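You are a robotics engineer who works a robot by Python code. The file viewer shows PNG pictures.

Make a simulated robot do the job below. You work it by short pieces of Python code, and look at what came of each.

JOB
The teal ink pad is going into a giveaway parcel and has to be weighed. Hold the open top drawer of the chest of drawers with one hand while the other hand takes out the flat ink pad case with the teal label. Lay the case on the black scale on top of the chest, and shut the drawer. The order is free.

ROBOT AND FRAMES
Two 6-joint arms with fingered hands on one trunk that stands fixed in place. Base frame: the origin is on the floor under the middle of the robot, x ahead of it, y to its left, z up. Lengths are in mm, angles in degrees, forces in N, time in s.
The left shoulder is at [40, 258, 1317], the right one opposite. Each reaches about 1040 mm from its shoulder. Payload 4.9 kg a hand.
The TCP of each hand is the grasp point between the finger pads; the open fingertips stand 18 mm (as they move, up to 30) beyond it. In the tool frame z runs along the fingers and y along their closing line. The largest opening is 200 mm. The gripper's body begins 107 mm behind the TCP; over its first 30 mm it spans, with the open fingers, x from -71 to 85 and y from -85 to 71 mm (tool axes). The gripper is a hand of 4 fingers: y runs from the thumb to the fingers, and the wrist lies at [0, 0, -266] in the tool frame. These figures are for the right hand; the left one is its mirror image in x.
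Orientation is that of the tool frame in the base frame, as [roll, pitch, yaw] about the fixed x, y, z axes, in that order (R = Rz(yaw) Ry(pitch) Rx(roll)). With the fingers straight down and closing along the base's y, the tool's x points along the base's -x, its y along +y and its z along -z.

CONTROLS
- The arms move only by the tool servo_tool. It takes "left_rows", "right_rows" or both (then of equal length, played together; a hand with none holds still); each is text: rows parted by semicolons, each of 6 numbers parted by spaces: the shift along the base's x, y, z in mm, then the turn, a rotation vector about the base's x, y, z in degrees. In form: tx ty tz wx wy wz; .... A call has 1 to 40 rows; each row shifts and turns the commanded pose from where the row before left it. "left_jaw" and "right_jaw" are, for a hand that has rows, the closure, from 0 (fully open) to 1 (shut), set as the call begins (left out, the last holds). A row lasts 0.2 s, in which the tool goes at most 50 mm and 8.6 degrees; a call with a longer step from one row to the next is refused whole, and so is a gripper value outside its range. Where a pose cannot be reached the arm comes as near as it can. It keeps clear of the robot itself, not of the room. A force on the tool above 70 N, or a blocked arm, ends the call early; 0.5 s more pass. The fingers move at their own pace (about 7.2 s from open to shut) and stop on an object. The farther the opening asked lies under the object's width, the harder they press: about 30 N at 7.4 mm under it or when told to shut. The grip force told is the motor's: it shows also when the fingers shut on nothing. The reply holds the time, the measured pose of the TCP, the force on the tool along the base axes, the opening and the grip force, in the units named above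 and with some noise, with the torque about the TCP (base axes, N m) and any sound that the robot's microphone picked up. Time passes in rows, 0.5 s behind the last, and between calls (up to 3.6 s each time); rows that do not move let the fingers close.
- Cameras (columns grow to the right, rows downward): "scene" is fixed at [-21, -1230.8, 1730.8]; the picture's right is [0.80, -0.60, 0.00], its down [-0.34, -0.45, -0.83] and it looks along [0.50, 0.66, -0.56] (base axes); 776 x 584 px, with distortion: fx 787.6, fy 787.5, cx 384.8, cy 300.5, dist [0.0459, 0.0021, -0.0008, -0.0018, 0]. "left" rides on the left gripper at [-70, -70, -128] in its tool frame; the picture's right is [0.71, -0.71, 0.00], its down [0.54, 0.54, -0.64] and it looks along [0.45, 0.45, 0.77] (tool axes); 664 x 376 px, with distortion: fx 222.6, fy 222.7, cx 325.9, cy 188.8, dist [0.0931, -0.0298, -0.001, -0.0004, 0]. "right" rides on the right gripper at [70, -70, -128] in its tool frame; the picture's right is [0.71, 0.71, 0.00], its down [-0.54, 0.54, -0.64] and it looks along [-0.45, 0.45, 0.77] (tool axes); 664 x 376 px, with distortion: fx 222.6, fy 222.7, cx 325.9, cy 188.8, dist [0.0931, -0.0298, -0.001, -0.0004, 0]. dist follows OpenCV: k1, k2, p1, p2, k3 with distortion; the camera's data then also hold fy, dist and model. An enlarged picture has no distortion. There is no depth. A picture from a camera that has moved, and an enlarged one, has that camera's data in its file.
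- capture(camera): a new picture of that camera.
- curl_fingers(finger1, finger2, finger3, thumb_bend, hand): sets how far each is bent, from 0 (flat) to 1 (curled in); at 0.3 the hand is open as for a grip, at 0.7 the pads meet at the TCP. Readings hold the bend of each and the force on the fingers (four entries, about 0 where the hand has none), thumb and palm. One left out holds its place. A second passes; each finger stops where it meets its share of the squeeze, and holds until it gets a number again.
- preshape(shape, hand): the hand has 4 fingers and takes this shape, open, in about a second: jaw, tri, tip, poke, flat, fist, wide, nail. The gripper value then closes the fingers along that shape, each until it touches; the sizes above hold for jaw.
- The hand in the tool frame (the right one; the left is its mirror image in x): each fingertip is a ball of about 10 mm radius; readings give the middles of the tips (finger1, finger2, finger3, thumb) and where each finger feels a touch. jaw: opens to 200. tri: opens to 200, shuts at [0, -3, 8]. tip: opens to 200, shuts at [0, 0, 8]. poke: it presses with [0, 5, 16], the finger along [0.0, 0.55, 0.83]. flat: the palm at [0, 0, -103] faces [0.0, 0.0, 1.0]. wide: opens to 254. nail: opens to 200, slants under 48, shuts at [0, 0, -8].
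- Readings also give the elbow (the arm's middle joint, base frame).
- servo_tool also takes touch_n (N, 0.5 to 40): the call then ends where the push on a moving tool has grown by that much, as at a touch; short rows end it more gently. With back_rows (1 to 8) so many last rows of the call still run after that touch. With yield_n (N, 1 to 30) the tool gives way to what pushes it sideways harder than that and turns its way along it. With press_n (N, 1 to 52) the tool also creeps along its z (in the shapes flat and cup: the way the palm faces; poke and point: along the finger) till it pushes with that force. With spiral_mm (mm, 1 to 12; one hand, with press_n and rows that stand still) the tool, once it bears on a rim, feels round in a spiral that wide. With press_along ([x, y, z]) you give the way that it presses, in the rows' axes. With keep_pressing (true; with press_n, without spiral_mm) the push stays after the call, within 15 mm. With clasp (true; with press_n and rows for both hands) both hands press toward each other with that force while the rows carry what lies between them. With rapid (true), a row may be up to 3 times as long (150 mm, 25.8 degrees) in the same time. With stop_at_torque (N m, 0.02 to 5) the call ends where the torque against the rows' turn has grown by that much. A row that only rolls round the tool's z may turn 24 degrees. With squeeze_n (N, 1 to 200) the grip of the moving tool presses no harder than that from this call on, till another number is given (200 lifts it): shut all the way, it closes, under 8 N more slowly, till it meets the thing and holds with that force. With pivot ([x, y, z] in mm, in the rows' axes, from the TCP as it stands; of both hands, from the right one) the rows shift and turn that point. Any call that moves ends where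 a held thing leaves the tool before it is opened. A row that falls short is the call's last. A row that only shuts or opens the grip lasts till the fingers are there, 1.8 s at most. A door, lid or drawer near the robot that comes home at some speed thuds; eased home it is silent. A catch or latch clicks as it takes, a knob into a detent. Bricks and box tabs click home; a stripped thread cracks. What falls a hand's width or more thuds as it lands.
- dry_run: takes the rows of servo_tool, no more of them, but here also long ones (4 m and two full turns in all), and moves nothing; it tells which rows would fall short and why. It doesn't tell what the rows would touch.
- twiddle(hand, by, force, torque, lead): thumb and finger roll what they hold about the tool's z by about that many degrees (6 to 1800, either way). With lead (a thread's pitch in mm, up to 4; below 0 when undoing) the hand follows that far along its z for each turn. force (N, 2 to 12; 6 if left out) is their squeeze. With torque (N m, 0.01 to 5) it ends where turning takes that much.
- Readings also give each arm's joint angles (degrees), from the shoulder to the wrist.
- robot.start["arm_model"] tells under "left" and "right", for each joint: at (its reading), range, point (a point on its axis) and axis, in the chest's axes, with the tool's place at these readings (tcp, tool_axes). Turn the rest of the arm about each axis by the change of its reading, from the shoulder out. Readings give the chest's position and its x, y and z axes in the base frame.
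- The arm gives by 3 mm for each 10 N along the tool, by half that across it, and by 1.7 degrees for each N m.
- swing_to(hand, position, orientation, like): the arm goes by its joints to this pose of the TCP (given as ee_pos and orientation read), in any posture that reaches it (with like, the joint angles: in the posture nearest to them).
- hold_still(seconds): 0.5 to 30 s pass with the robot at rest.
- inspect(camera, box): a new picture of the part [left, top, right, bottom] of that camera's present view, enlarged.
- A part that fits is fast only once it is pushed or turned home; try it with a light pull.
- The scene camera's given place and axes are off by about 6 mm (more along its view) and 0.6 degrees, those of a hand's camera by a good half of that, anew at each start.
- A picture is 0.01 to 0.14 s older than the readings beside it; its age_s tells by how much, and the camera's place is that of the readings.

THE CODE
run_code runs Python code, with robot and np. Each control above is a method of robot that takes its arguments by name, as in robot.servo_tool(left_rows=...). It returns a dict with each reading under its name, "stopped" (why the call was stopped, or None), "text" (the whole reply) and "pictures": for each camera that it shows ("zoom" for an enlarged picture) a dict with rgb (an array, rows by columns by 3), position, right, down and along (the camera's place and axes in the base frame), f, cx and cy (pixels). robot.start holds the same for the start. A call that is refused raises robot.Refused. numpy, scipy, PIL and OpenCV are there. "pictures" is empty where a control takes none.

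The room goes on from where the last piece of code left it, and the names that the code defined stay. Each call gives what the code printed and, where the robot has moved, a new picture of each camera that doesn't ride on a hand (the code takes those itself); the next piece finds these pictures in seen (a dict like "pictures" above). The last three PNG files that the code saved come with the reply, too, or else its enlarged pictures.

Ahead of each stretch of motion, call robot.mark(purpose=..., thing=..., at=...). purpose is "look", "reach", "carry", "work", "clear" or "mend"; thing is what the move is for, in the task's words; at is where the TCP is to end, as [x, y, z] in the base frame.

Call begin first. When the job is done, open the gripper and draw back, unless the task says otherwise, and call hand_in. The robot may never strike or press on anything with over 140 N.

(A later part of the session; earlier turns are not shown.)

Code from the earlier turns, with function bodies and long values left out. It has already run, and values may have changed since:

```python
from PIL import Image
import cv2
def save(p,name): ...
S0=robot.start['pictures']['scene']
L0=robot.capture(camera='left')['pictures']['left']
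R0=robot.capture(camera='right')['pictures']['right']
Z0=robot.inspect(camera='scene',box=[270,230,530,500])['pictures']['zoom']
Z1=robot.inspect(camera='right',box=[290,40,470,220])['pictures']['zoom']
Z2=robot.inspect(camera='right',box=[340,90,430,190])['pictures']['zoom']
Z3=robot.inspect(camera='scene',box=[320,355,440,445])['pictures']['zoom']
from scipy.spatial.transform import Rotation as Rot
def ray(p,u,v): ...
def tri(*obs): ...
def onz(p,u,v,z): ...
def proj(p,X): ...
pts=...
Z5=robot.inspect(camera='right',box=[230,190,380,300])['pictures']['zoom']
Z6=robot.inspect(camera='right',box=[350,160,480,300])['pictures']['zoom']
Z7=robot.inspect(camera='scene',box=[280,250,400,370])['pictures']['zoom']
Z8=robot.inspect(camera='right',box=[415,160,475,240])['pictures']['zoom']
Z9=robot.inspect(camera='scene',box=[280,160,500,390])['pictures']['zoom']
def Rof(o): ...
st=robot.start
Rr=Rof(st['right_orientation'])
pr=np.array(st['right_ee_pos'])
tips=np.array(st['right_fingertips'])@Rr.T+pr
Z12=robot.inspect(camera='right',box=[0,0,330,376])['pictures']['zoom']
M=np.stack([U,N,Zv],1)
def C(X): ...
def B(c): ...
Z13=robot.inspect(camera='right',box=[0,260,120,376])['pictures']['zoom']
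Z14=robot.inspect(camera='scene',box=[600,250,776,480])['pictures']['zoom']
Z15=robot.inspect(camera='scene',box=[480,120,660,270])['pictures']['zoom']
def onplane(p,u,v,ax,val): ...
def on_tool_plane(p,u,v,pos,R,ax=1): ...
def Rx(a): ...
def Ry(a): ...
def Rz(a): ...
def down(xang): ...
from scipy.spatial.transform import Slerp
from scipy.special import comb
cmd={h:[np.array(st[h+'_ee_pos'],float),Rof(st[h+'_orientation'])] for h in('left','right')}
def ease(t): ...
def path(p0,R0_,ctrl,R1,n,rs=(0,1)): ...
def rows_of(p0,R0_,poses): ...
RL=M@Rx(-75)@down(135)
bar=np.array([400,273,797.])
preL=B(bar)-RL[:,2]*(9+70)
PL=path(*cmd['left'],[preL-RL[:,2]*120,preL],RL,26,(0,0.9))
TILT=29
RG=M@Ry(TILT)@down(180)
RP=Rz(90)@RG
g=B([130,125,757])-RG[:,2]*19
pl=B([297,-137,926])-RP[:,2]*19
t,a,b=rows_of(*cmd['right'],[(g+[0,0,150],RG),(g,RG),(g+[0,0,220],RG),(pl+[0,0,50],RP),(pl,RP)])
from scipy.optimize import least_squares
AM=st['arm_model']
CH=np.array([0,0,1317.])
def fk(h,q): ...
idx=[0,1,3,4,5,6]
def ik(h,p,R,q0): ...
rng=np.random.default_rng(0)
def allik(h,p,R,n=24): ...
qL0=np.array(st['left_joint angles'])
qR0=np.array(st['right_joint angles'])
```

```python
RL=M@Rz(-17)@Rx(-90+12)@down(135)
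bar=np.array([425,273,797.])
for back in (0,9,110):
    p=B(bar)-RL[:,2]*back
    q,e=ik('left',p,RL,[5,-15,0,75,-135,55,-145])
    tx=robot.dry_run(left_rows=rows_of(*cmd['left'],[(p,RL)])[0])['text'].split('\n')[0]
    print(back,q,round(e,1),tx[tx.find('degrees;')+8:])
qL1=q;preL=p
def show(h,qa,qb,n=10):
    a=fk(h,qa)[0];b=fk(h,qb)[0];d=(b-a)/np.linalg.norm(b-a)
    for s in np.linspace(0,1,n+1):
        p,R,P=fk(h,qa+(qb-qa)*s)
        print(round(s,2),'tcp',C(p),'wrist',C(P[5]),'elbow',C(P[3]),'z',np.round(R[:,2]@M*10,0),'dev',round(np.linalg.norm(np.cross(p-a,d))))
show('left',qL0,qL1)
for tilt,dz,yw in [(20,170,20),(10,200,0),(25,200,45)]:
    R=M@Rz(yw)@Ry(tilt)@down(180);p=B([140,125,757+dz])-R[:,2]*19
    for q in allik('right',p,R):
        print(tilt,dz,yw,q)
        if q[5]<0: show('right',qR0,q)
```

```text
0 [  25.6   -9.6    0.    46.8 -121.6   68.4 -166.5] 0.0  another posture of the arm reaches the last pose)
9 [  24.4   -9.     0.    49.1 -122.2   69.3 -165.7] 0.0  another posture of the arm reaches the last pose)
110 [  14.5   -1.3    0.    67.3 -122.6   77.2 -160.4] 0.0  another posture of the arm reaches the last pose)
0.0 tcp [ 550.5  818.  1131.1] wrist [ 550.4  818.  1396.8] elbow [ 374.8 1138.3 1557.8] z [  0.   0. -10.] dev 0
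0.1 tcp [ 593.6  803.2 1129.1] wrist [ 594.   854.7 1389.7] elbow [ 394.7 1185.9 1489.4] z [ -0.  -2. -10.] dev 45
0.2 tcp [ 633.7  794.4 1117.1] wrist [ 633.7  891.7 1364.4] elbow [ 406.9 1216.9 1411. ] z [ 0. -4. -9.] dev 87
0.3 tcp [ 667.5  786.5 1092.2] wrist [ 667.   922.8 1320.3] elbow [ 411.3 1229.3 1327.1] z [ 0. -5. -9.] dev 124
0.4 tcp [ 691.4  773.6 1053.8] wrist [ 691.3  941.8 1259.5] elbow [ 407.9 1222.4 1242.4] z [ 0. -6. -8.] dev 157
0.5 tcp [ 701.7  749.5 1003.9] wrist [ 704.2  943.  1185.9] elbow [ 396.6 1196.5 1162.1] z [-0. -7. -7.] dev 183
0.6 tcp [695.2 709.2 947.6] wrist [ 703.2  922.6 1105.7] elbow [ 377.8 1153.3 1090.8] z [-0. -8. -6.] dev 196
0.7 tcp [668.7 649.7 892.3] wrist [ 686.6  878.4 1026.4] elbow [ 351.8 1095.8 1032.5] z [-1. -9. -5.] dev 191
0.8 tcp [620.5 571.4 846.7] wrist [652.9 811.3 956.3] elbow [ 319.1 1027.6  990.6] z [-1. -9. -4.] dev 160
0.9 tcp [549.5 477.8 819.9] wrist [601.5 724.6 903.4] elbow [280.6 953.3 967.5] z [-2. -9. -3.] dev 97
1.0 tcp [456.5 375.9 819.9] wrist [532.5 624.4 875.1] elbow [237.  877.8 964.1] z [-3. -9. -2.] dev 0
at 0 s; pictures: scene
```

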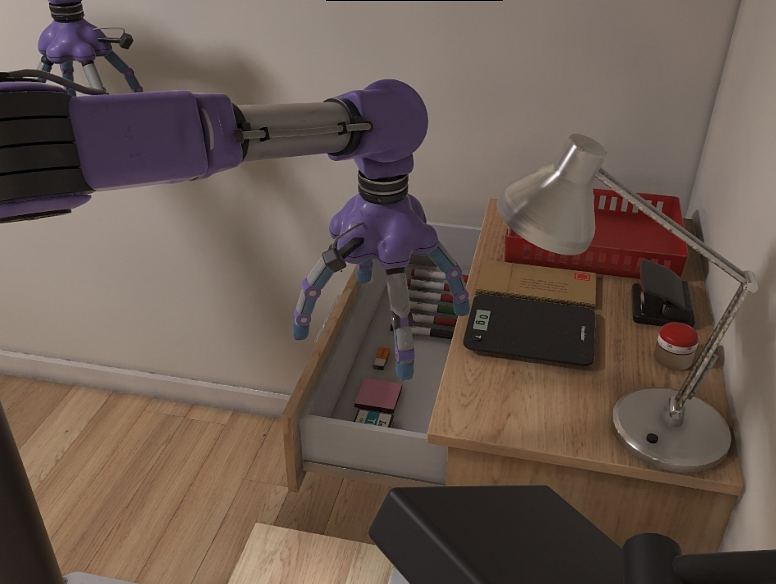

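```python
def arm3(h,w,q0=(40,10,60)):
    def f(x): return fk(h,[x[0],x[1],0,x[2],0,0,0])[2][5]-w
    s=least_squares(f,q0);x=s.x;P=fk(h,[x[0],x[1],0,x[2],0,0,0])
    return x,P[1][:,2],np.linalg.norm(s.fun)
def bend(h,p,R):
    x,a,e=arm3(h,p-266*R[:,2]);return np.degrees(np.arccos(a@R[:,2])),x,e
a0=fk('right',[0,0,0,0,0,0,0])[1][:,2]
print([(q,round(np.degrees(np.arccos(fk('right',[0,0,0,0,0,q,0])[1][:,2]@a0)),1)) for q in (130,140,150,160,164)])
for tilt in (0,15,22,29):
    print('tilt',tilt)
    for dz in (0,40,80,120,160,200):
        out=[]
        for yw in (0,15,30,45,60,90,120):
            R=M@Rz(yw)@Ry(tilt)@down(180);p=B([132,125,757+dz])-R[:,2]*19
            out.append(bend('right',p,R)[0])
        print(dz,np.array(out))
def jpath(h,qa,qb,n): return [fk(h,qa+(qb-qa)*ease(i/n))[:2] for i in range(1,n+1)]
t,a,b=rows_of(*cmd['left'],jpath('left',qL0,qL1,28));print(a,b)
print(robot.dry_run(left_rows=t)['text'])
```

```text
[(130, np.float64(103.4)), (140, np.float64(108.9)), (150, np.float64(113.5)), (160, np.float64(117.0)), (164, np.float64(118.1))]
tilt 0
0 [102.4 102.4 102.4 102.4 102.4 102.4 102.4]
40 [107.4 107.4 107.4 107.4 107.4 107.4 107.4]
80 [112.3 112.3 112.3 112.3 112.3 112.3 112.3]
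120 [117. 117. 117. 117. 117. 117. 117.]
160 [121.7 121.7 121.7 121.7 121.7 121.7 121.7]
200 [126.3 126.3 126.3 126.3 126.3 126.3 126.3]
tilt 15
0 [110.1 108.5 106.3 103.7 100.9  95.1  89.8]
40 [115.4 113.8 111.6 109.  106.2 100.5  95. ]
80 [120.5 118.8 116.7 114.2 111.5 105.8 100. ]
120 [125.3 123.7 121.6 119.2 116.6 111.1 105.1]
160 [130.  128.4 126.4 124.  121.6 116.3 110. ]
200 [134.5 132.9 130.9 128.7 126.4 121.4 115. ]
tilt 22
0 [111.8 109.6 106.5 102.7  98.6  90.3  82.7]
40 [117.1 114.8 111.6 107.8 103.8  95.8  87.9]
80 [122.2 119.7 116.5 112.8 108.9 101.3  93.2]
120 [126.9 124.4 121.2 117.6 113.9 106.8  98.3]
160 [131.5 128.9 125.8 122.2 118.7 112.2 103.4]
200 [135.7 133.2 130.1 126.7 123.5 117.5 108.5]
tilt 29
0 [112.5 110.  106.  101.   95.3  84.5  74.8]
40 [117.9 115.1 110.9 105.7 100.2  89.9  80.2]
80 [122.9 119.8 115.5 110.3 104.9  95.4  85.6]
120 [127.6 124.3 119.9 114.8 109.6 100.9  90.9]
160 [132.  128.5 124.  119.  114.1 106.4  96.2]
200 [136.1 132.5 128.  123.1 118.5 111.8 101.4]
50.21758324579121 4.6136413741777975
every row is in reach
left fingertips at the last pose, as now bent (base frame): [[737.0, 15.0, 895.0], [724.0, 45.0, 742.0], [581.0, -16.0, 742.0], [594.0, -46.0, 895.0]]
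at 0 s; pictures: scene
```

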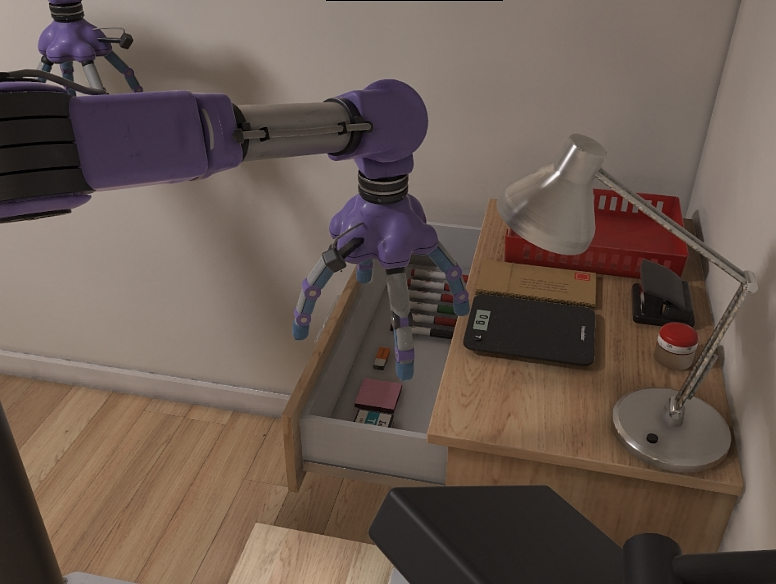

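```python
def jpath(h,qa,qb,n,bump=np.zeros(7)):
    return [fk(h,qa+(qb-qa)*ease(i/n)+np.array(bump)*np.sin(np.pi*ease(i/n)))[:2] for i in range(1,n+1)]
def brief(r,h):
    print('t',r.get('clock'),'stopped',r['stopped'],'| C',C(r[h+'_ee_pos']),'cmd',C(cmd[h][0]))
    print({k[len(h)+1:]:v for k,v in r.items() if k.startswith(h+'_')})
    print({k:v for k,v in r.items() if not k.startswith(('left_','right_','chest','text','pictures','clock','stopped'))})
def run(h,poses,**kw):
    t,a,b=rows_of(*cmd[h],poses)
    assert a<=50 and b<=8.6,(a,b)
    d=robot.dry_run(**{h+'_rows':t})['text']
    assert d.startswith('every row'),d
    r=robot.servo_tool(**{h+'_rows':t},**kw)
    if r['stopped']: cmd[h]=[np.array(r[h+'_ee_pos']),Rof(r[h+'_orientation'])]
    else: cmd[h]=[np.array(poses[-1][0]),np.array(poses[-1][1])]
    brief(r,h);return r
PL=jpath('left',qL0,qL1,28,[-6,0,0,12,0,4,0]);PL[-1]=(preL,RL)
for p,R in PL[::3]:print(C(p))
robot.mark(purpose='reach',thing='handle of the open top drawer',at=list(B(bar)-RL[:,2]*9))
r=run('left',PL,left_jaw=0.6)
L1=robot.capture(camera='left')['pictures']['left']; save(L1,'l1.png')
Z16=robot.inspect(camera='left',box=[220,40,440,220])['pictures']['zoom']; save(Z16,'z16.png')
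Z17=robot.inspect(camera='right',box=[400,140,500,260])['pictures']['zoom']; save(Z17,'z17.png')
```

```text
[ 550.6  817.6 1130.3]
[ 552.1  812.6 1118. ]
[ 554.3  799.5 1091.4]
[ 560.3  774.6 1053.9]
[ 576.2  735.4 1007.6]
[594.  677.7 948.2]
[585.6 591.9 881.9]
[538.6 488.4 835.8]
[481.6 406.1 820.8]
[456.5 375.9 819.9]
t 6.0 stopped None | C [457.6 375.4 820.3] cmd [456.5 375.9 819.9]
{'ee_pos': [657.2, 6.7, 820.3], 'orientation': [-106.8, 43.8, -168.8], 'force': [0.0, -0.5, -0.3], 'torque': [-0.01, -0.01, 0.02], 'width': 80.0, 'gripper_force': 0.0, 'shape': 'jaw', 'bend': [0.54, 0.54, 0.54, 0.54], 'finger forces': [0.0, 0.0, 0.1, 0.1, 0.0, 0.0], 'fingertips': [[-49.1, 0.3, 7.8], [-0.6, 48.9, 8.2], [49.5, -0.6, 8.2], [0.4, -49.7, 8.6]], 'joint angles': [14.4, -1.2, 0.0, 67.5, -122.6, 77.3, -160.4], 'elbow': [165.6, 248.5, 961.7]}
{"left joints allow a turn about the tool's z of": [10.0, -330.0]}
at 6 s; pictures: scene, l1.png, z16.png, z17.png
```

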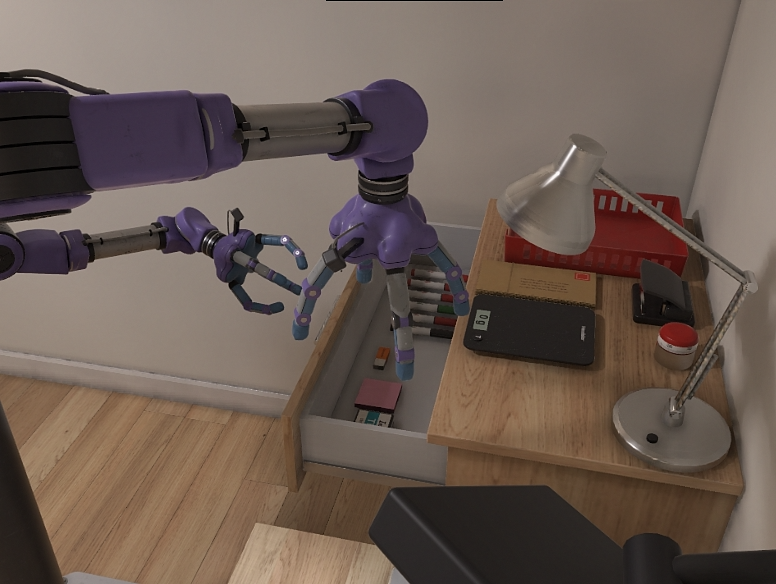

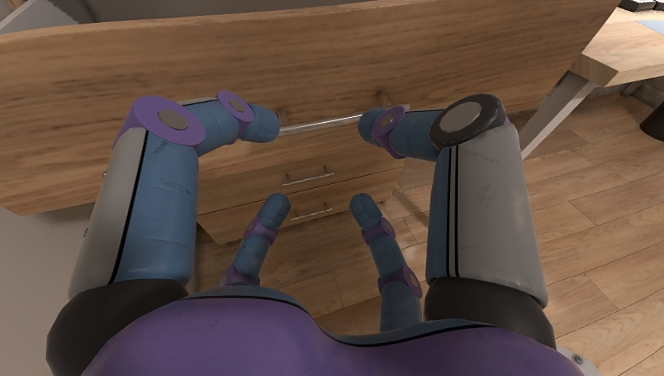

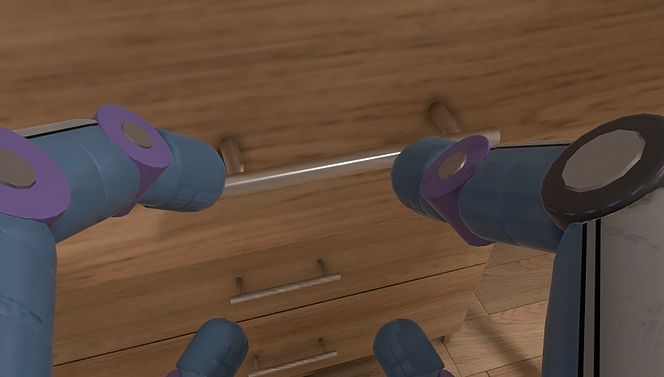

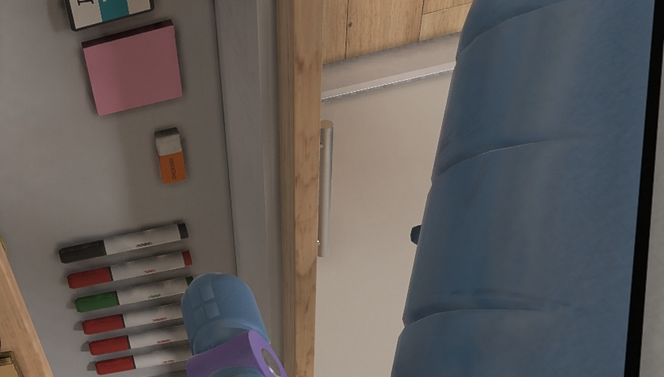

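```python
rL=r
print('near end',*[ (C(x),e) for x,e in [tri((Z16,499,136),(Z17,326,125)),tri((Z16,499,136),(Z7,270,449))]])
for nn in (265,270,275,280):
    print(nn,[onplane(Z16,*q,1,nn) for q in [(228,186),(310,172),(395,157),(499,136),(237,183)]])
for nn in (230,235,240):
    print(nn,'post feet',[onplane(Z16,*q,1,nn) for q in [(228,143),(437,108)]],'front top',[onplane(L1,*q,1,nn) for q in [(100,27),(400,4)]],'bottom',[onplane(L1,*q,1,nn) for q in [(20,215),(535,109)]])
Z18=robot.inspect(camera='scene',box=[200,200,330,330])['pictures']['zoom']; 
Rl=Rof(r['left_orientation']);pL=np.array(r['left_ee_pos']);tipsL=np.array(r['left_fingertips'])@Rl.T+pL
im=Z18['rgb'].copy()
for q in proj(Z18,tipsL): cv2.circle(im,(int(q[0]),int(q[1])),3,(255,255,0),-1)
Image.fromarray(im).save('z18.png')
Z19=robot.inspect(camera='left',box=[255,70,425,170])['pictures']['zoom']; save(Z19,'z19.png')
print(proj(Z16,tipsL))
```

```text
near end (array([319. , 276.1, 789.7]), [4.4, 4.4]) (array([322.7, 274.7, 792. ]), [0.5, 0.5])
265 [array([475.2, 265. , 785.8]), array([430.5, 265. , 784.9]), array([380.7, 265. , 784.2]), array([315.4, 265. , 785.1]), array([470.3, 265. , 786.6])]
270 [array([475.5, 270. , 789.5]), array([431.8, 270. , 788.6]), array([383.2, 270. , 787.9]), array([319.4, 270. , 788.8]), array([470.7, 270. , 790.3])]
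275 [array([475.8, 275. , 793.3]), array([433.1, 275. , 792.4]), array([385.7, 275. , 791.7]), array([323.5, 275. , 792.6]), array([471.1, 275. , 794. ])]
280 [array([476.1, 280. , 797. ]), array([434.5, 280. , 796.1]), array([388.3, 280. , 795.5]), array([327.5, 280. , 796.4]), array([471.5, 280. , 797.7])]
230 post feet [array([468.7, 230. , 788.3]), array([339. , 230. , 787.7])] front top [array([589.3, 230. , 877.9]), array([336.9, 230. , 875.3])] bottom [array([788., 230., 705.]), array([ 20.6, 230. , 697.7])]
235 post feet [array([469. , 235. , 791.5]), array([342. , 235. , 790.8])] front top [array([587.3, 235. , 879.2]), array([339.9, 235. , 876.7])] bottom [array([781.9, 235. , 709.8]), array([ 30. , 235. , 702.7])]
240 post feet [array([469.4, 240. , 794.6]), array([345., 240., 794.])] front top [array([585.2, 240. , 880.6]), array([343., 240., 878.])] bottom [array([775.8, 240. , 714.7]), array([ 39.5, 240. , 707.7])]
[[205.5 183.7]
 [233.1 344.5]
 [409.9 345. ]
 [435.5 181.1]]
at 6 s; pictures: z18.png, z19.png
```

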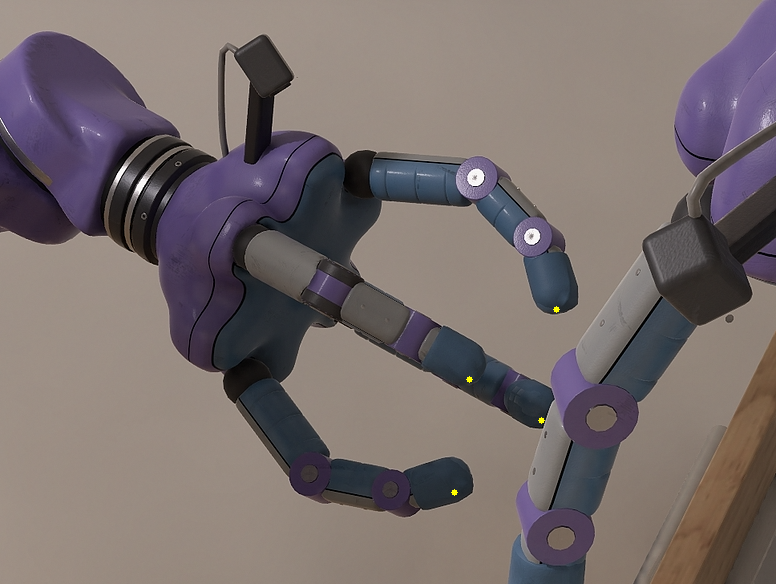

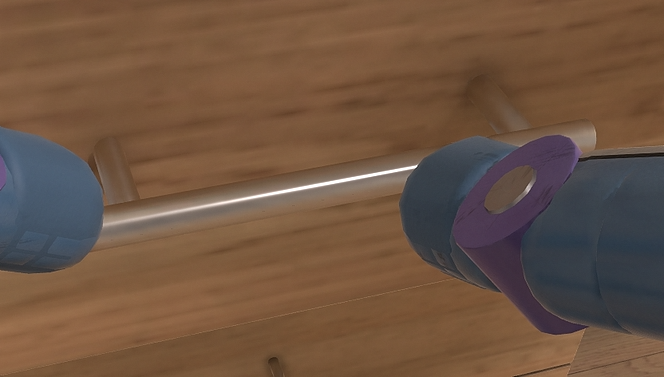

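```python
def camname(p):
    if np.linalg.norm(np.array(p['position'])-S0['position'])<1: return 0
    return p['_cam']
for p in (R0,Z1,Z2,Z5,Z6,Z8,Z12,Z13,Z17): p['_cam']=1
for p in (L0,L1,Z16,Z19): p['_cam']=2
def corr(p,x):
    k=camname(p);v=x[6*k:6*k+6];A=np.stack([p['right'],p['down'],p['along']],1)
    A2=A@Rot.from_rotvec(v[3:],degrees=True).as_matrix()
    q=dict(p);q['position']=np.array(p['position'])+A@v[:3];q['right'],q['down'],q['along']=A2.T;return q
known=[(Z18,555,294,tipsL[0]),(Z18,452,478,tipsL[2]),(Z7,196,402,tips[0]),(Z7,504,130,tips[1]),(Z9,570,377,tips[2]),(Z9,425,538,tips[3])]
P2={k:v for k,v in pts.items() if k not in('h far','h near')}
P2['h near']=((Z7,270,449),(Z8,343,92),(Z19,596,135))
P2['front bottom outer']=pts['front bottom outer']+((L1,537,109),)
P2['lampel']=((Z14,683,64),(Z13,177,325))
def BA(P2,known):
    keys=list(P2);X0=np.array([tri(*P2[k])[0] for k in keys])
    sig=np.array([4,4,8,.4,.4,.4]+[2,2,3,.22,.22,.22]*2)
    def f(x):
        res=[x[:18]/sig]
        def e(p,u,v,X,s):
            o,d=ray(corr(p,x),u,v);w=X-o;return np.cross(w,d)/s
        for p,u,v,X in known: res.append(e(p,u,v,X,1.5))
        for i,k in enumerate(keys):
            for p,u,v in P2[k]: res.append(e(p,u,v,x[18+3*i:21+3*i],2.5 if 'dist' in p else 1.0))
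        return np.concatenate(res)
    s=least_squares(f,np.r_[np.zeros(18),X0.ravel()],loss='soft_l1',max_nfev=15)
    return s.x[:18],{k:s.x[18+3*i:21+3*i] for i,k in enumerate(keys)},s.cost
cal,XX,cost=BA(P2,known);print(np.round(cal,2).tolist(),cost)
for k in XX:print(k,C(XX[k]))
Z18c=corr(Z18,cal)
for q in [(360,172),(476,177),(531,236),(245,380),(309,473),(392,490)]: print(q,on_tool_plane(Z18c,*q,pL+Rl@np.array([0,0 if q[0] in(360,245) else -11,0]),Rl))
```

```text
[0.02, -1.6, 3.05, -0.31, 0.02, 0.06, -4.54, 0.1, 6.9, -0.1, -0.08, -0.14, 3.04, 0.35, -0.74, 0.02, 0.1, -0.01] 13.347986144645255
pink near-left(top) [209.1 166.8 745. ]
pink near-right [209.9  92.2 743.2]
pink far-right [282.3  92.1 745.3]
pink far-left [280.1 165.7 748.2]
teal far-left [182.5 132.7 755.6]
teal far-right [181.2 111.4 756.4]
top corner [  0.1  -4.1 898.9]
front top outer [ 16.7 232.3 871.4]
front top inner [ 13.8 215.2 875.6]
front bottom outer [ 15.8 232.5 700.5]
box inner corner [ 58.3 202.9 844.4]
disp1 [319.4 -37.7 913.6]
disp2 [319.2 -61.7 913.9]
disp3 [258.9 -61.8 914.1]
disp4 [258.5 -37.6 914.3]
T [232.  -49.7 917.9]
stamp [ 485.4 -220.4  907.1]
env corner [501.7 -25.8 908.1]
env corner2 [ 398.6 -245.7  904.5]
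eraser1 [382.4 160.  747.3]
eraser2 [381.8 138.1 747.6]
h near [314.6 271.3 789.1]
lampel [ 115.4 -404.5 1166.7]
(360, 172) [ -57.    -0.  -110.8]
(476, 177) [-80.    0.  -51.3]
(531, 236) [-67.5   0.  -12. ]
(245, 380) [  56.7    0.  -110. ]
(309, 473) [ 79.9   0.  -52.1]
(392, 490) [ 67.9   0.  -10.9]
at 6 s; pictures: none, as the robot has not moved
```

```python
bar=np.array([422,272,790.5]);gL=B(bar)-RL[:,2]*7
robot.mark(purpose='reach',thing='handle of the open top drawer',at=list(gL))
r=run('left',path(*cmd['left'],[gL],RL,8),left_jaw=0.73)
L2=robot.capture(camera='left')['pictures']['left']
Z20=robot.inspect(camera='left',box=[240,120,420,260])['pictures']['zoom']; save(Z20,'z20.png')
Z21=robot.inspect(camera='right',box=[415,160,475,240])['pictures']['zoom']; save(Z21,'z21.png')
print(proj(Z20,[B(bar+[d,0,0]) for d in(-20,0,20)]))
```

```text
t 8.0 stopped None | C [424.9 279.5 791.8] cmd [424.  278.5 792. ]
{'ee_pos': [693.8, -87.8, 791.8], 'orientation': [-106.7, 43.8, -168.8], 'force': [-0.3, -0.7, -0.3], 'torque': [-0.02, -0.01, -0.01], 'width': 54.1, 'gripper_force': 0.0, 'shape': 'jaw', 'bend': [0.59, 0.59, 0.59, 0.59], 'finger forces': [0.1, 0.1, 0.0, 0.1, 0.1, 0.1], 'fingertips': [[-36.5, 0.0, 7.9], [-0.6, 37.0, 7.5], [36.4, 0.3, 7.5], [-0.5, -37.5, 8.0]], 'joint angles': [24.9, -9.3, 0.0, 47.4, -121.4, 68.7, -167.0], 'elbow': [224.1, 200.3, 998.4]}
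{"left joints allow a turn about the tool's z of": [0.0, -340.0]}
[[386.9 130.9]
 [319.3 146.5]
 [248.7 162.8]]
at 8 s; pictures: scene, z20.png, z21.png
```

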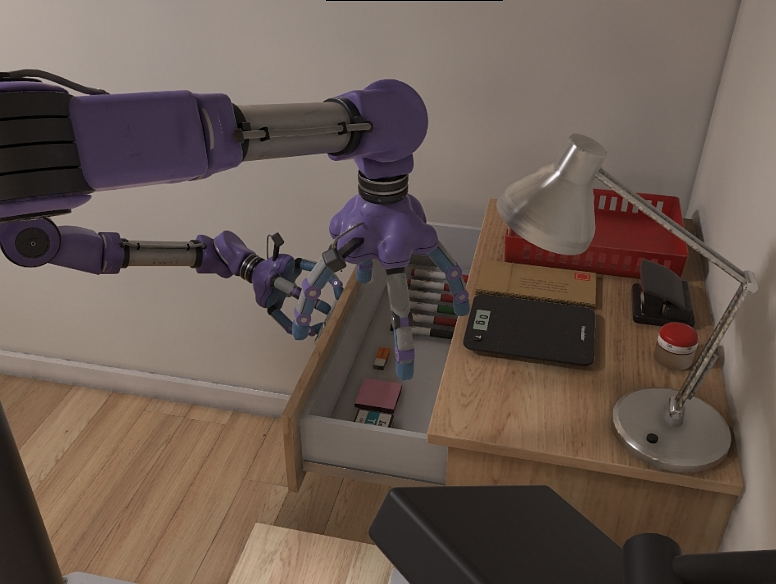

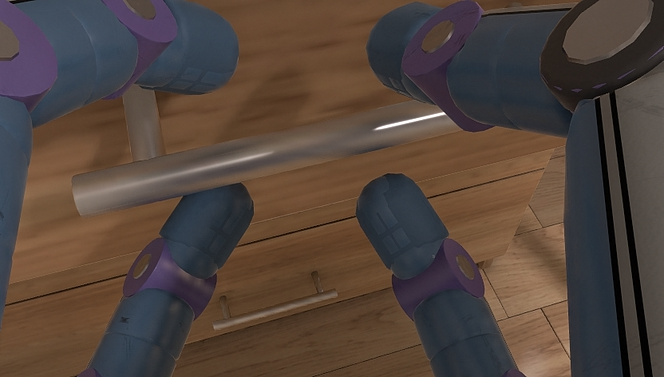

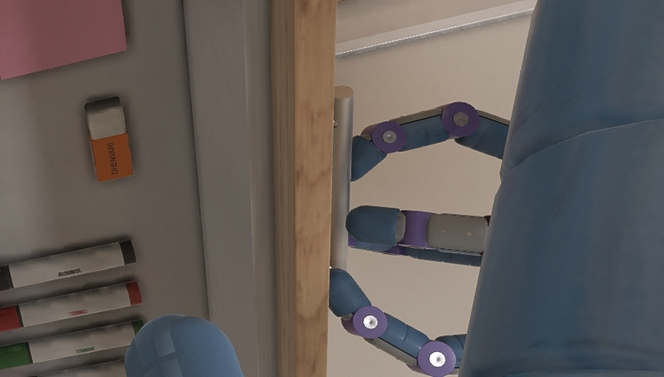

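```python
Rl=Rof(r['left_orientation']);pL=np.array(r['left_ee_pos']);tipsL2=np.array(r['left_fingertips'])@Rl.T+pL
print(C(tipsL2));print(proj(Z21,tipsL2));print(proj(Z20,tipsL2))
J=lambda v:pL+Rl@np.array(v)
print(proj(Z21,[J([58,-11,-9]),J([-58,-11,-9])]),'seen (389,137) (370,322)')
for nn in (266,269,272,275):
    print(nn,onplane(Z20,319,143,1,nn),onplane(Z20,77,195,1,nn),onplane(Z16,310,172,1,nn),onplane(Z21,341,180,1,nn),onplane(corr(Z7,cal),329,335,1,nn))
```

```text
[[445.7 259.4 815.4]
 [449.7 269.8 765.1]
 [399.9 285.1 764.8]
 [395.9 274.4 816.4]]
[[320.8 285.6]
 [307.3 228.6]
 [333.4 169. ]
 [349.4 227. ]]
[[213.4  65. ]
 [230.3 217.1]
 [401.7 217.5]
 [422.1  60.8]]
[[372.3 136.5]
 [353.2 326. ]] seen (389,137) (370,322)
266 [420.3 266.  785. ] [488.2 266.  786.5] [430.7 266.  785.6] [347.5 266.  823.3] [380.7 266.  801.4]
269 [421.2 269.  788.5] [487.2 269.  789.9] [431.5 269.  787.9] [355.5 269.  816. ] [389.9 269.  794.5]
272 [422.1 272.  792. ] [486.3 272.  793.4] [432.3 272.  790.1] [363.4 272.  808.7] [399.1 272.  787.6]
275 [423.  275.  795.5] [485.4 275.  796.8] [433.1 275.  792.4] [371.4 275.  801.3] [408.4 275.  780.6]
at 8 s; pictures: none, as the robot has not moved
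```

```python
known+= [(Z21,389,137,J([58,-11,-9])),(Z21,370,322,J([-58,-11,-9]))]
gL=cmd['left'][0]+M@np.array([0,-4.5,-2])
robot.mark(purpose='work',thing='hold the open top drawer by its handle',at=list(gL))
r=run('left',path(*cmd['left'],[gL],RL,3)+[(gL,RL)]*6,left_jaw=1.0,squeeze_n=14)
Z22=robot.inspect(camera='left',box=[240,120,420,260])['pictures']['zoom']; save(Z22,'z22.png')
Z23=robot.inspect(camera='right',box=[415,160,475,240])['pictures']['zoom']; save(Z23,'z23.png')
```

```text
t 10.3 stopped None | C [423.3 272.4 789.5] cmd [424. 274. 790.]
{'ee_pos': [697.2, -94.2, 789.5], 'orientation': [-106.7, 43.8, -168.8], 'force': [4.4, -4.2, 0.0], 'mean force': [0.8, -0.59, -0.23], 'torque': [-0.11, 0.04, -0.06], 'width': 17.1, 'gripper_force': 13.8, 'shape': 'jaw', 'bend': [0.7, 0.67, 0.67, 0.67], 'finger forces': [10.5, 9.3, 9.8, 0.0, 10.8, 0.0], 'fingertips': [[-9.6, -1.2, 7.6], [3.0, 19.0, 6.8], [18.6, 2.5, 6.1], [-0.2, -13.2, 6.2]], 'touch': [[-4.7, 0.2, 4.8], [-2.8, 14.7, 2.9], [13.6, -2.0, 5.6], [3.8, -9.0, 6.3]], 'joint angles': [26.0, -9.5, 0.0, 45.3, -120.7, 68.2, -167.9], 'elbow': [231.3, 195.3, 1000.3]}
{"left joints allow a turn about the tool's z of": [0.0, -340.0]}
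at 10 s; pictures: scene, z22.png, z23.png
```

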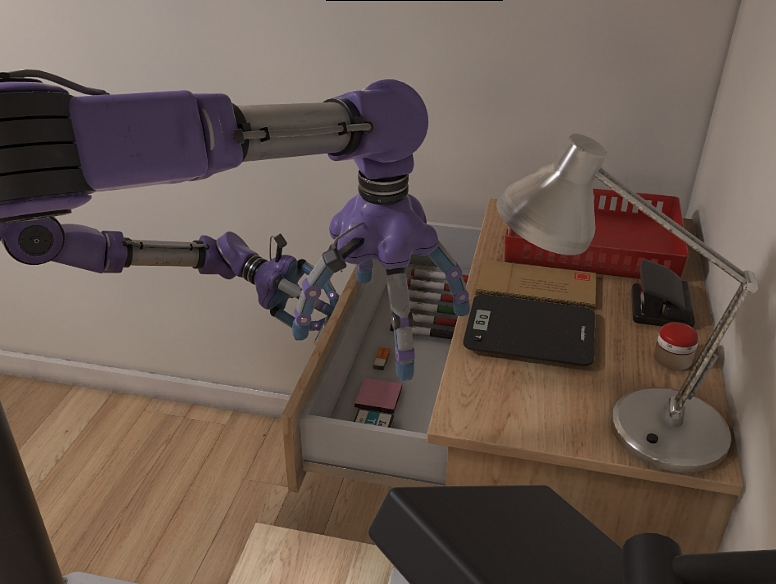

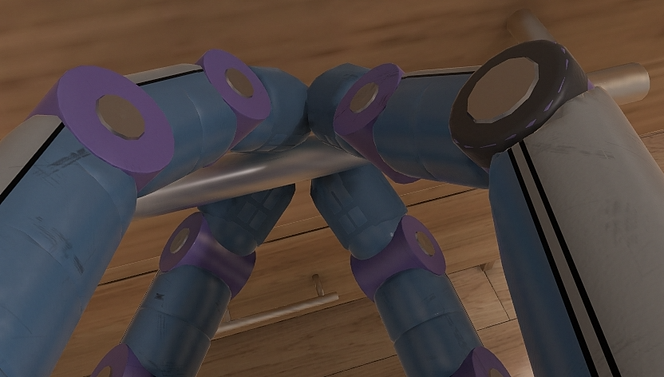

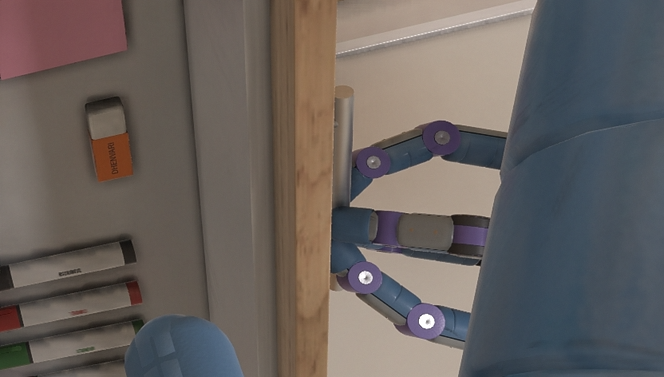

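```python
Z21['_cam']=1
cal,XX,cost=BA(P2,known);print(np.round(cal,2).tolist(),cost)
for k in XX:print(k,C(XX[k]))
def plane(p,a,b):
    o,d1=ray(p,*a);_,d2=ray(p,*b);n=np.cross(d1,d2);return o,n/np.linalg.norm(n)
Z24=robot.inspect(camera='right',box=[0,330,60,376])['pictures']['zoom']; save(Z24,'z24.png')
T=27
RG=M@Ry(-T)@down(-45)
PIN=np.array([-30.4,30.4,8])   # middle between the tips of finger2 and finger3 on the case
print('z',RG[:,2]@M,'pin',(RG@PIN)@M,'cam',(RG@np.array([70,-70,-128]))@M)
for nm,c,R in [('g',[134,123,752],RG),('g+150',[134,123,900],RG),('g+220',[170,110,970],Rz(-30)@RG),('pl-60',[285,-120,925],Rz(-60)@RG),('pl-75',[285,-120,925],Rz(-75)@RG),('pl-90',[280,-115,925],Rz(-90)@RG)]:
    p=B(c)-R@PIN;print(nm,'wrist',C(p-266*R[:,2]))
    for q in allik('right',p,R,16): print('   ',q)
```

```text
[-0.26, -1.41, 2.31, -0.29, 0.04, 0.05, -4.54, 0.09, 6.56, -0.13, -0.11, -0.11, 2.64, 0.33, -0.72, 0.02, 0.1, -0.01] 14.781291518148418
pink near-left(top) [209.4 166.6 745. ]
pink near-right [210.2  92.  743.3]
pink far-right [282.5  91.8 745.6]
pink far-left [280.4 165.5 748.3]
teal far-left [182.8 132.4 755.7]
teal far-right [181.5 111.1 756.5]
top corner [  0.2  -4.3 898.9]
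front top outer [ 17.1 232.4 871.1]
front top inner [ 14.2 215.3 875.4]
front bottom outer [ 16.  232.4 700.4]
box inner corner [ 58.6 202.9 844.2]
disp1 [319.3 -38.  914. ]
disp2 [319.1 -62.1 914.3]
disp3 [258.9 -62.1 914.4]
disp4 [258.5 -37.9 914.7]
T [232.  -50.  918.2]
stamp [ 485.  -220.7  907.9]
env corner [501.6 -26.3 908.7]
env corner2 [ 398.3 -246.1  905.1]
eraser1 [382.7 159.7 747.6]
eraser2 [382.  137.8 748. ]
h near [315.  271.1 789.1]
lampel [ 114.9 -404.8 1167.2]
z [ 0.5 -0.  -0.9] pin [-34.7   0.  -26.6] cam [ 30.1   0.  159. ]
g wrist [  47.9  123.  1015.7]
    [   6.1   28.8    0.    91.1 -160.8   90.9 -112.4]
    [  6.1  28.8   0.   91.1  73.  -90.9 121.4]
g+150 wrist [  47.9  123.  1163.7]
    [  11.3   38.4    0.   104.    88.7 -107.3  141. ]
    [  11.3   38.4    0.   104.  -159.7  107.3 -107.4]
    [ -47.8  141.6    0.   104.     0.6   14.7 -125.2]
g+220 wrist [  95.4  153.  1233.7]
pl-60 wrist [ 242.   -45.4 1188.7]
    [ 63.   15.6   0.   31.6  27.  -81.2 165.4]
    [ 63.   15.6   0.   31.6 160.6  81.3 -61.1]
pl-75 wrist [ 262.7  -36.8 1188.7]
    [ 65.6  13.8   0.   27.3 151.5  81.3 -43.7]
pl-90 wrist [ 280.   -28.9 1188.7]
    [  68.1   12.2    0.    22.8   11.1  -83.7 -159.3]
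    [ 68.1  12.2   0.   22.8 142.9  83.7 -27.5]
at 10 s; pictures: z24.png
```

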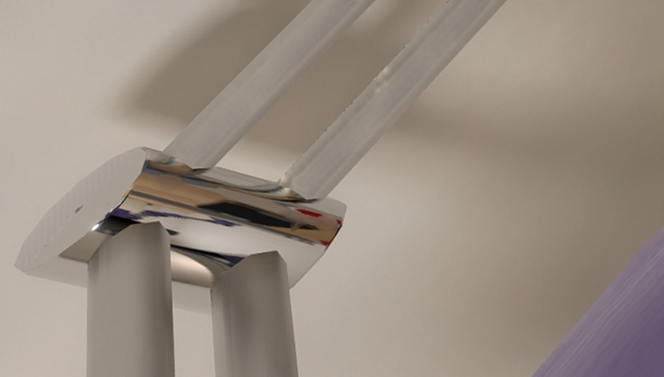

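```python
Rl1=Rof(rL['left_orientation']);pL1=np.array(rL['left_ee_pos']);Z18c=corr(Z18,cal)
Rd=Rl1@Rz(225)
for q in [(267,34),(294,80),(262,99),(234,52),(257,160),(300,131),(335,150),(170,195),(157,260),(185,368),(220,50)]: print(q,on_tool_plane(Z18c,*q,pL1,Rd))
o1,n1=plane(corr(Z15,cal),(497,205),(770,405))
Z24['_cam']=1
o2,n2=plane(corr(Z24,cal),(189,280),(192,376))
d=np.cross(n1,n2)@M;d/=d[1];print('lamp arm dir per n',np.round(d,3).tolist())
for q in [(497,205),(770,405)]:
    o,dd=ray(corr(Z15,cal),*q);print(C(o+dd*((o2-o)@n2)/(dd@n2)))
for zz in (755,764):
    print('case',[C(onz(corr(Z2,cal),*q,zz)) for q in [(257,225),(357,198),(228,104),(338,75),(301,150)]],[C(onz(corr(Z3,cal),*q,zz)) for q in [(248,349),(478,385)]])
Z25=robot.inspect(camera='scene',box=[375,400,410,432])['pictures']['zoom']
Image.fromarray(np.clip(Z25['rgb'].astype(float)*2,0,255).astype('uint8')).save('z25.png')
```

```text
(267, 34) [ 125.6    0.  -141.3]
(294, 80) [ 108.5    0.  -124.3]
(262, 99) [  88.9    0.  -141.4]
(234, 52) [ 106.6    0.  -159.1]
(257, 160) [  53.3    0.  -141.6]
(300, 131) [  82.3    0.  -118.6]
(335, 150) [ 82.    0.  -98.3]
(170, 195) [   6.     0.  -191.1]
(157, 260) [ -37.4    0.  -196.8]
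(185, 368) [ -95.     0.  -175.9]
(220, 50) [ 103.7    0.  -167.1]
lamp arm dir per n [-0.008, 1.0, 0.64]
[  91.8 -193.2 1303.5]
[  92.6 -290.  1241.6]
case [array([184.6,  86.9, 755. ]), array([184.2, 153.2, 755. ]), array([ 96.7,  86.4, 755. ]), array([ 98.7, 152.3, 755. ]), array([139.7, 123.7, 755. ])] [array([184.7, 152.4, 755. ]), array([184.6,  85.9, 755. ])]
case [array([179. ,  86.8, 764. ]), array([178.6, 151.9, 764. ]), array([ 92.7,  86.3, 764. ]), array([ 94.7, 151.1, 764. ]), array([134.9, 123. , 764. ])] [array([175.1, 149.7, 764. ]), array([175. ,  83.8, 764. ])]
at 10 s; pictures: z25.png
```

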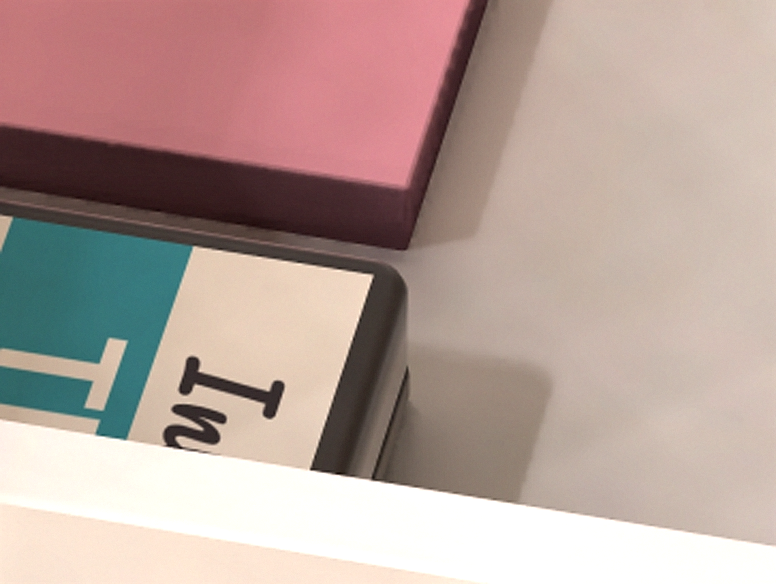

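```python
def finger_pts(r):
    pip=np.array([np.interp(r,[10,49.5,110],[60,80,92]),np.interp(r,[10,49.5,110],[-47,-52,-58])])
    dip=np.array([np.interp(r,[10,49.5,110],[33,67.7,106]),np.interp(r,[10,49.5,110],[-7,-11.5,-19])])
    P=[np.array([57,-110.]),pip,dip,np.array([r,8.])];out=[]
    for k,(a,b) in enumerate(zip(P,P[1:])):
        for s in np.linspace(0,1,5): out.append((*(a+(b-a)*s),13.5 if k<2 else 13-3*s))
    return np.array(out)
def hand_spheres(r):
    F=finger_pts(r);S=[]
    for a in(0,90,180,270):
        c,s=np.cos(np.radians(a)),np.sin(np.radians(a));S+=[(x*c,x*s,z,w) for x,z,w in F]
    for a in np.radians(np.arange(0,360,15)):
        for z in(-110,-130,-155):S.append((63*np.cos(a),63*np.sin(a),z,8))
    S+=[(76,-76,-141,22),(0,0,-200,42),(0,0,-240,52),(0,0,-266,60)]
    return np.array(S)
DR=0
def boxes():
    return {'top':([0,-450,0],[802,-4,900]),'scale':([205,-248,900],[378,-25,915]),'env':([395,-248,900],[505,-25,912]),'basket':([520,-400,900],[760,-40,990]),
    'side':([45,-4,720],[58,216-DR,848]),'fwall':([45,202-DR,720],[760,216-DR,848]),'front':([13,214-DR,700],[790,234-DR,877]),'floor':([45,-4,720],[760,216-DR,737]),'pink':([208,90-DR,737],[283,167-DR,747]),'handle':([315,234-DR,783],[488,276-DR,795])}
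def clear(q,r,h='right'):
    p,R,P=fk(h,q);S=hand_spheres(r);X=C(S[:,:3]@R.T+p);w=S[:,3]
    X=np.r_[X,C(np.linspace(P[3],P[5],12))];w=np.r_[w,np.full(12,58)]
    out={}
    for k,(lo,hi) in boxes().items(): out[k]=(np.linalg.norm(X-np.clip(X,lo,hi),axis=1)-w).min()
    out['lamp']=min((np.linalg.norm(X-c,axis=1)-w-rr).min() for c,rr in[([92,-134,1230],72),([92,-170,1315],45)])
    return out
def follow(h,q,poses,r=None,step=1):
    for i,(p,R) in enumerate(poses):
        q,e=ik(h,p,R,q)
        if i%step==0 or i==len(poses)-1:
            c=clear(q,r,h);print(i,C(p),q,round(e,1),{k:round(v) for k,v in c.items() if v<60})
    return q
T=25;RG=M@Ry(-T)@down(-45)
preR=B([165,120,850])-RG@PIN
qR1,e=ik('right',preR,RG,[9,35,0,100,82,-100,135]);print(qR1,e)
for bump in ([0]*7,[-25,0,0,12,0,0,0],[-30,0,0,18,0,0,0]):
    print(bump)
    for s in np.linspace(0,1,11):
        q=qR0+(qR1-qR0)*s+np.array(bump)*np.sin(np.pi*s);p,R,P=fk('right',q)
        print(round(s,1),C(p),C(P[5]),np.round(10*R[:,2]@M),{k:round(v) for k,v in clear(q,110-34*min(1,2*s)).items() if v<100})
```

```text
[  14.6   27.7    0.    96.4   78.5 -109.2  135.9] 7.264356561116522e-13
[0, 0, 0, 0, 0, 0, 0]
0.0 [ -33.2   55.5 1130.8] [ -33.4   55.4 1396.5] [  0.   0. -10.] {'lamp': 57}
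0.1 [  62.1   60.3 1130.1] [ -54.    44.  1368.5] [ 4.  1. -9.] {'lamp': 30}
0.2 [ 140.8   44.9 1172.3] [ -67.7   36.4 1336.7] [ 8.  0. -6.] {'lamp': 8}
0.3 [ 179.7    0.9 1230.4] [ -74.    32.7 1302.5] [10. -1. -3.] {'lamp': -22}
0.4 [ 174.6  -64.8 1267. ] [ -72.4   32.9 1267.3] [ 9. -4. -0.] {'lamp': -63}
0.5 [ 141.9 -130.9 1253.2] [ -62.9   37.2 1232.6] [ 8. -6.  1.] {'lamp': -40}
0.6 [ 108.8 -170.2 1184.1] [ -45.5   45.5 1199.8] [ 6. -8. -1.] {'lamp': -35}
0.7 [  98.5 -161.8 1080.6] [ -20.8   57.9 1170.5] [ 4. -8. -3.] {'top': 98, 'lamp': -24}
0.8 [ 118.  -100.3  977.3] [  10.4   74.5 1146.1] [ 4. -7. -6.] {'top': 4, 'scale': 44, 'side': 76, 'lamp': 66}
0.9 [157.7   1.7 904.8] [  47.2   95.2 1127.6] [ 4. -4. -8.] {'top': -12, 'scale': 14, 'side': 43}
1.0 [200.6 120.  875.4] [  88.2  120.  1116.2] [ 4.  0. -9.] {'top': 50, 'scale': 72, 'side': 67, 'fwall': 14, 'front': 21, 'floor': 98}
[-25, 0, 0, 12, 0, 0, 0]
0.0 [ -33.2   55.5 1130.8] [ -33.4   55.4 1396.5] [  0.   0. -10.] {'lamp': 57}
0.1 [  47.2  112.7 1056.2] [ -40.    64.1 1302.5] [ 3.  2. -9.] {'lamp': 98}
0.2 [ 117.6  151.5 1027.7] [ -51.1   85.1 1221.9] [ 6.  3. -7.] {'side': 98}
0.3 [ 164.6  145.7 1027.3] [ -63.4  110.7 1159.2] [ 9.  1. -5.] {'fwall': 98, 'front': 79}
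0.4 [ 176.2   96.8 1028. ] [ -72.3  133.5 1114.5] [ 9. -1. -3.] {'top': 88, 'scale': 92, 'front': 96}
0.5 [ 152.    31.1 1010.3] [ -74.2  148.7 1085.2] [ 9. -4. -3.] {'top': 53, 'scale': 89}
0.6 [109.3 -19.  969.5] [ -66.3  154.2 1068.4] [ 7. -7. -4.] {'top': 1, 'scale': 73, 'side': 59}
0.7 [ 77.9 -32.3 915.2] [ -46.6  150.5 1062.5] [ 5. -7. -6.] {'top': -14, 'scale': 80, 'side': 15}
0.8 [ 83.2  -5.8 868. ] [ -14.   140.4 1067.5] [ 4. -6. -8.] {'top': -14, 'scale': 64, 'side': -6, 'floor': 66}
0.9 [130.   50.  850.8] [  31.6  128.4 1084.9] [ 4. -3. -9.] {'top': -12, 'scale': 26, 'side': -5, 'fwall': 65, 'front': 76, 'floor': 61, 'pink': 95}
1.0 [200.6 120.  875.4] [  88.2  120.  1116.2] [ 4.  0. -9.] {'top': 50, 'scale': 72, 'side': 67, 'fwall': 14, 'front': 21, 'floor': 98}
[-30, 0, 0, 18, 0, 0, 0]
0.0 [ -33.2   55.5 1130.8] [ -33.4   55.4 1396.5] [  0.   0. -10.] {'lamp': 57}
0.1 [  44.8  134.3 1041.1] [ -35.1   75.9 1287.7] [ 3.  2. -9.] {}
0.2 [ 112.6  197.6 1004.4] [ -45.4  111.1 1199.7] [ 6.  3. -7.] {'side': 76, 'fwall': 78, 'front': 55}
0.3 [ 161.4  210.8 1001.2] [ -58.6  148.9 1136.7] [ 8.  2. -5.] {'side': 80, 'fwall': 66, 'front': 36}
0.4 [ 179.6  171.2 1001.8] [ -68.7  179.  1096. ] [ 9. -0. -4.] {'side': 97, 'fwall': 72, 'front': 43}
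0.5 [162.9 104.2 986.7] [ -71.5  195.6 1072.1] [ 9. -3. -3.] {'top': 58, 'scale': 98, 'side': 91, 'fwall': 75, 'front': 57}
0.6 [123.6  43.9 951.6] [ -64.6  196.9 1060.1] [ 7. -6. -4.] {'top': 12, 'side': 35, 'fwall': 85, 'front': 74}
0.7 [ 89.1  14.8 904.7] [ -46.3  184.9 1057.4] [ 5. -6. -6.] {'top': 13, 'scale': 68, 'side': -8, 'fwall': 91, 'front': 83, 'floor': 97}
0.8 [ 87.6  23.7 863.3] [ -15.1  163.8 1064.4] [ 4. -5. -8.] {'top': -14, 'scale': 58, 'side': -9, 'fwall': 85, 'front': 77, 'floor': 62}
0.9 [129.5  63.2 848.9] [  30.   139.7 1083.1] [ 4. -3. -9.] {'top': 0, 'scale': 35, 'side': -8, 'fwall': 53, 'front': 64, 'floor': 60, 'pink': 93}
1.0 [200.6 120.  875.4] [  88.2  120.  1116.2] [ 4.  0. -9.] {'top': 50, 'scale': 72, 'side': 67, 'fwall': 14, 'front': 21, 'floor': 98}
at 10 s; pictures: none, as the robot has not moved
```

```python
import time
preR=B([160,118,868])-RG@PIN
qR1,e=ik('right',preR,RG,qR1);print(qR1,e)
K=4;ss=np.linspace(0,1,21)
def qof(x,s):
    q=qR0+(qR1-qR0)*s;q[idx]+=np.sin(np.pi*s*np.arange(1,K+1))@x.reshape(K,6);return q
HS={}
_hs=hand_spheres
def hand_spheres(r):
    r=round(r)
    if r not in HS: HS[r]=_hs(r)
    return HS[r]
def f(x):
    Q=np.array([qof(x,s) for s in ss]);F=[fk('right',q) for q in Q]
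    P=np.array([a[0] for a in F]);W=np.array([a[2][5] for a in F]);Rs=np.array([a[1] for a in F])
    dR=Rot.from_matrix(Rs[1:]@Rs[:-1].transpose(0,2,1)).as_rotvec(degrees=True)
    res=[np.diff(P,axis=0).ravel()*1.0,np.diff(W,axis=0).ravel()*.4,dR.ravel()*2.2,np.diff(Q,axis=0).ravel()*0.9,np.diff(P,2,axis=0).ravel()*2]
    pen=[]
    for s,q in zip(ss[1:-1],Q[1:-1]):
        c=clear(q,110-34*min(1,2*s));m=min(60,20+250*(1-s))
        pen+=[max(0,m-v)*2 for v in c.values()]
    return np.concatenate(res+[pen])
t0=time.time()
sol=least_squares(f,np.zeros(K*6),max_nfev=25,x_scale=10);print(time.time()-t0,sol.cost)
for s in np.linspace(0,1,16):
    q=qof(sol.x,s);p,R,P=fk('right',q)
    print(round(s,2),C(p),C(P[5]),q,np.round(10*R[:,2]@M),{k:round(v) for k,v in clear(q,110-34*min(1,2*s)).items() if v<70})
PR=[fk('right',qof(sol.x,0.6*ease(i/40)+0.4*i/40))[:2] for i in range(1,41)];PR[-1]=(preR,RG)
t,a,b=rows_of(*cmd['right'],PR);print(a,b);print(robot.dry_run(right_rows=t)['text'])
```

```text
[  15.1   29.5    0.    97.9   81.3 -111.1  138.2] 3.320468632160749e-13
4.599447250366211 124279.84349530871
0.0 [ -33.2   55.5 1130.8] [ -33.4   55.4 1396.5] [ -8.7 116.3   0.  100.9 -92.7  91.4  95.5] [  0.   0. -10.] {'lamp': 57}
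0.07 [  40.    80.7 1142.4] [ -45.7   56.9 1392.8] [ -4.7 110.2   0.  102.  -79.4  80.   98.5] [ 3.  1. -9.] {'lamp': 48}
0.13 [ 107.    91.5 1185.7] [ -51.7   62.1 1396.8] [ -0.6 105.6   0.  103.2 -67.3  67.6 101. ] [ 6.  1. -8.] {'lamp': 51}
0.2 [ 158.1   83.6 1250.8] [ -54.4   69.3 1409.6] [  3.3 102.9   0.  104.3 -57.1  53.6 102.9] [ 8.  1. -6.] {}
0.27 [ 188.6   58.4 1322.6] [ -57.6   73.  1421.4] [  6.3 101.    0.  104.7 -48.   38.5 104.5] [ 9. -1. -4.] {}
0.33 [ 195.7   15.7 1381.3] [ -62.5   67.1 1416.8] [  7.9  97.8   0.  104.  -38.6  23.1 106.5] [10. -2. -1.] {}
0.4 [ 179.8  -45.2 1399.4] [ -67.1   51.3 1382.4] [  7.7  91.5   0.  102.2 -27.7   8.3 109.1] [ 9. -4.  1.] {'lamp': 45}
0.47 [ 149.9 -111.5 1352.9] [ -67.2   37.1 1315.6] [  6.   82.    0.  100.2 -14.8  -5.3 112.6] [ 8. -6.  1.] {'lamp': -41}
0.53 [ 125.4 -151.1 1248.3] [ -57.5   41.  1233.6] [  4.   70.6   0.   99.2  -0.7 -18.  116.3] [ 7. -7.  1.] {'lamp': -45}
0.6 [ 124.3 -142.2 1133.8] [ -36.1   66.7 1168.5] [  2.7  59.7   0.  100.3  13.4 -30.4 119.9] [ 6. -8. -1.] {'lamp': -17}
0.67 [ 146.1  -98.2 1058.5] [  -8.   101.2 1142.5] [  2.9  51.3   0.  103.3  26.2 -43.2 122.8] [ 6. -8. -3.] {'lamp': 35}
0.73 [ 173.1  -46.9 1028.8] [  17.5  130.3 1151.2] [  4.7  45.7   0.  107.1  37.5 -56.6 125.2] [ 6. -7. -5.] {'top': 48, 'scale': 62}
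0.8 [ 189.9   -4.4 1016.4] [  35.9  146.4 1171.7] [  7.5  42.    0.  109.5  47.9 -70.5 127.5] [ 6. -6. -6.] {'top': 46, 'scale': 62}
0.87 [194.7  29.7 991.5] [  49.9  146.6 1181.2] [ 10.4  38.7   0.  108.8  58.3 -84.4 130.3] [ 5. -4. -7.] {'top': 66}
0.93 [194.4  67.2 945.5] [  64.6  133.6 1167.6] [ 13.   34.5   0.  104.5  69.5 -97.9 134. ] [ 5. -3. -8.] {'top': 19, 'scale': 57}
1.0 [195.6 118.  893.4] [  83.2  118.  1134.2] [  15.1   29.5    0.    97.9   81.3 -111.1  138.2] [ 4.  0. -9.] {'top': 48, 'fwall': 24, 'front': 23}
60.285869971340986 13.213578998311014
every row is in reach
right fingertips at the last pose, as now bent (base frame): [[728.0, -370.0, 918.0], [621.0, -460.0, 853.0], [522.0, -342.0, 853.0], [629.0, -251.0, 919.0]]
at 10 s; pictures: scene
```

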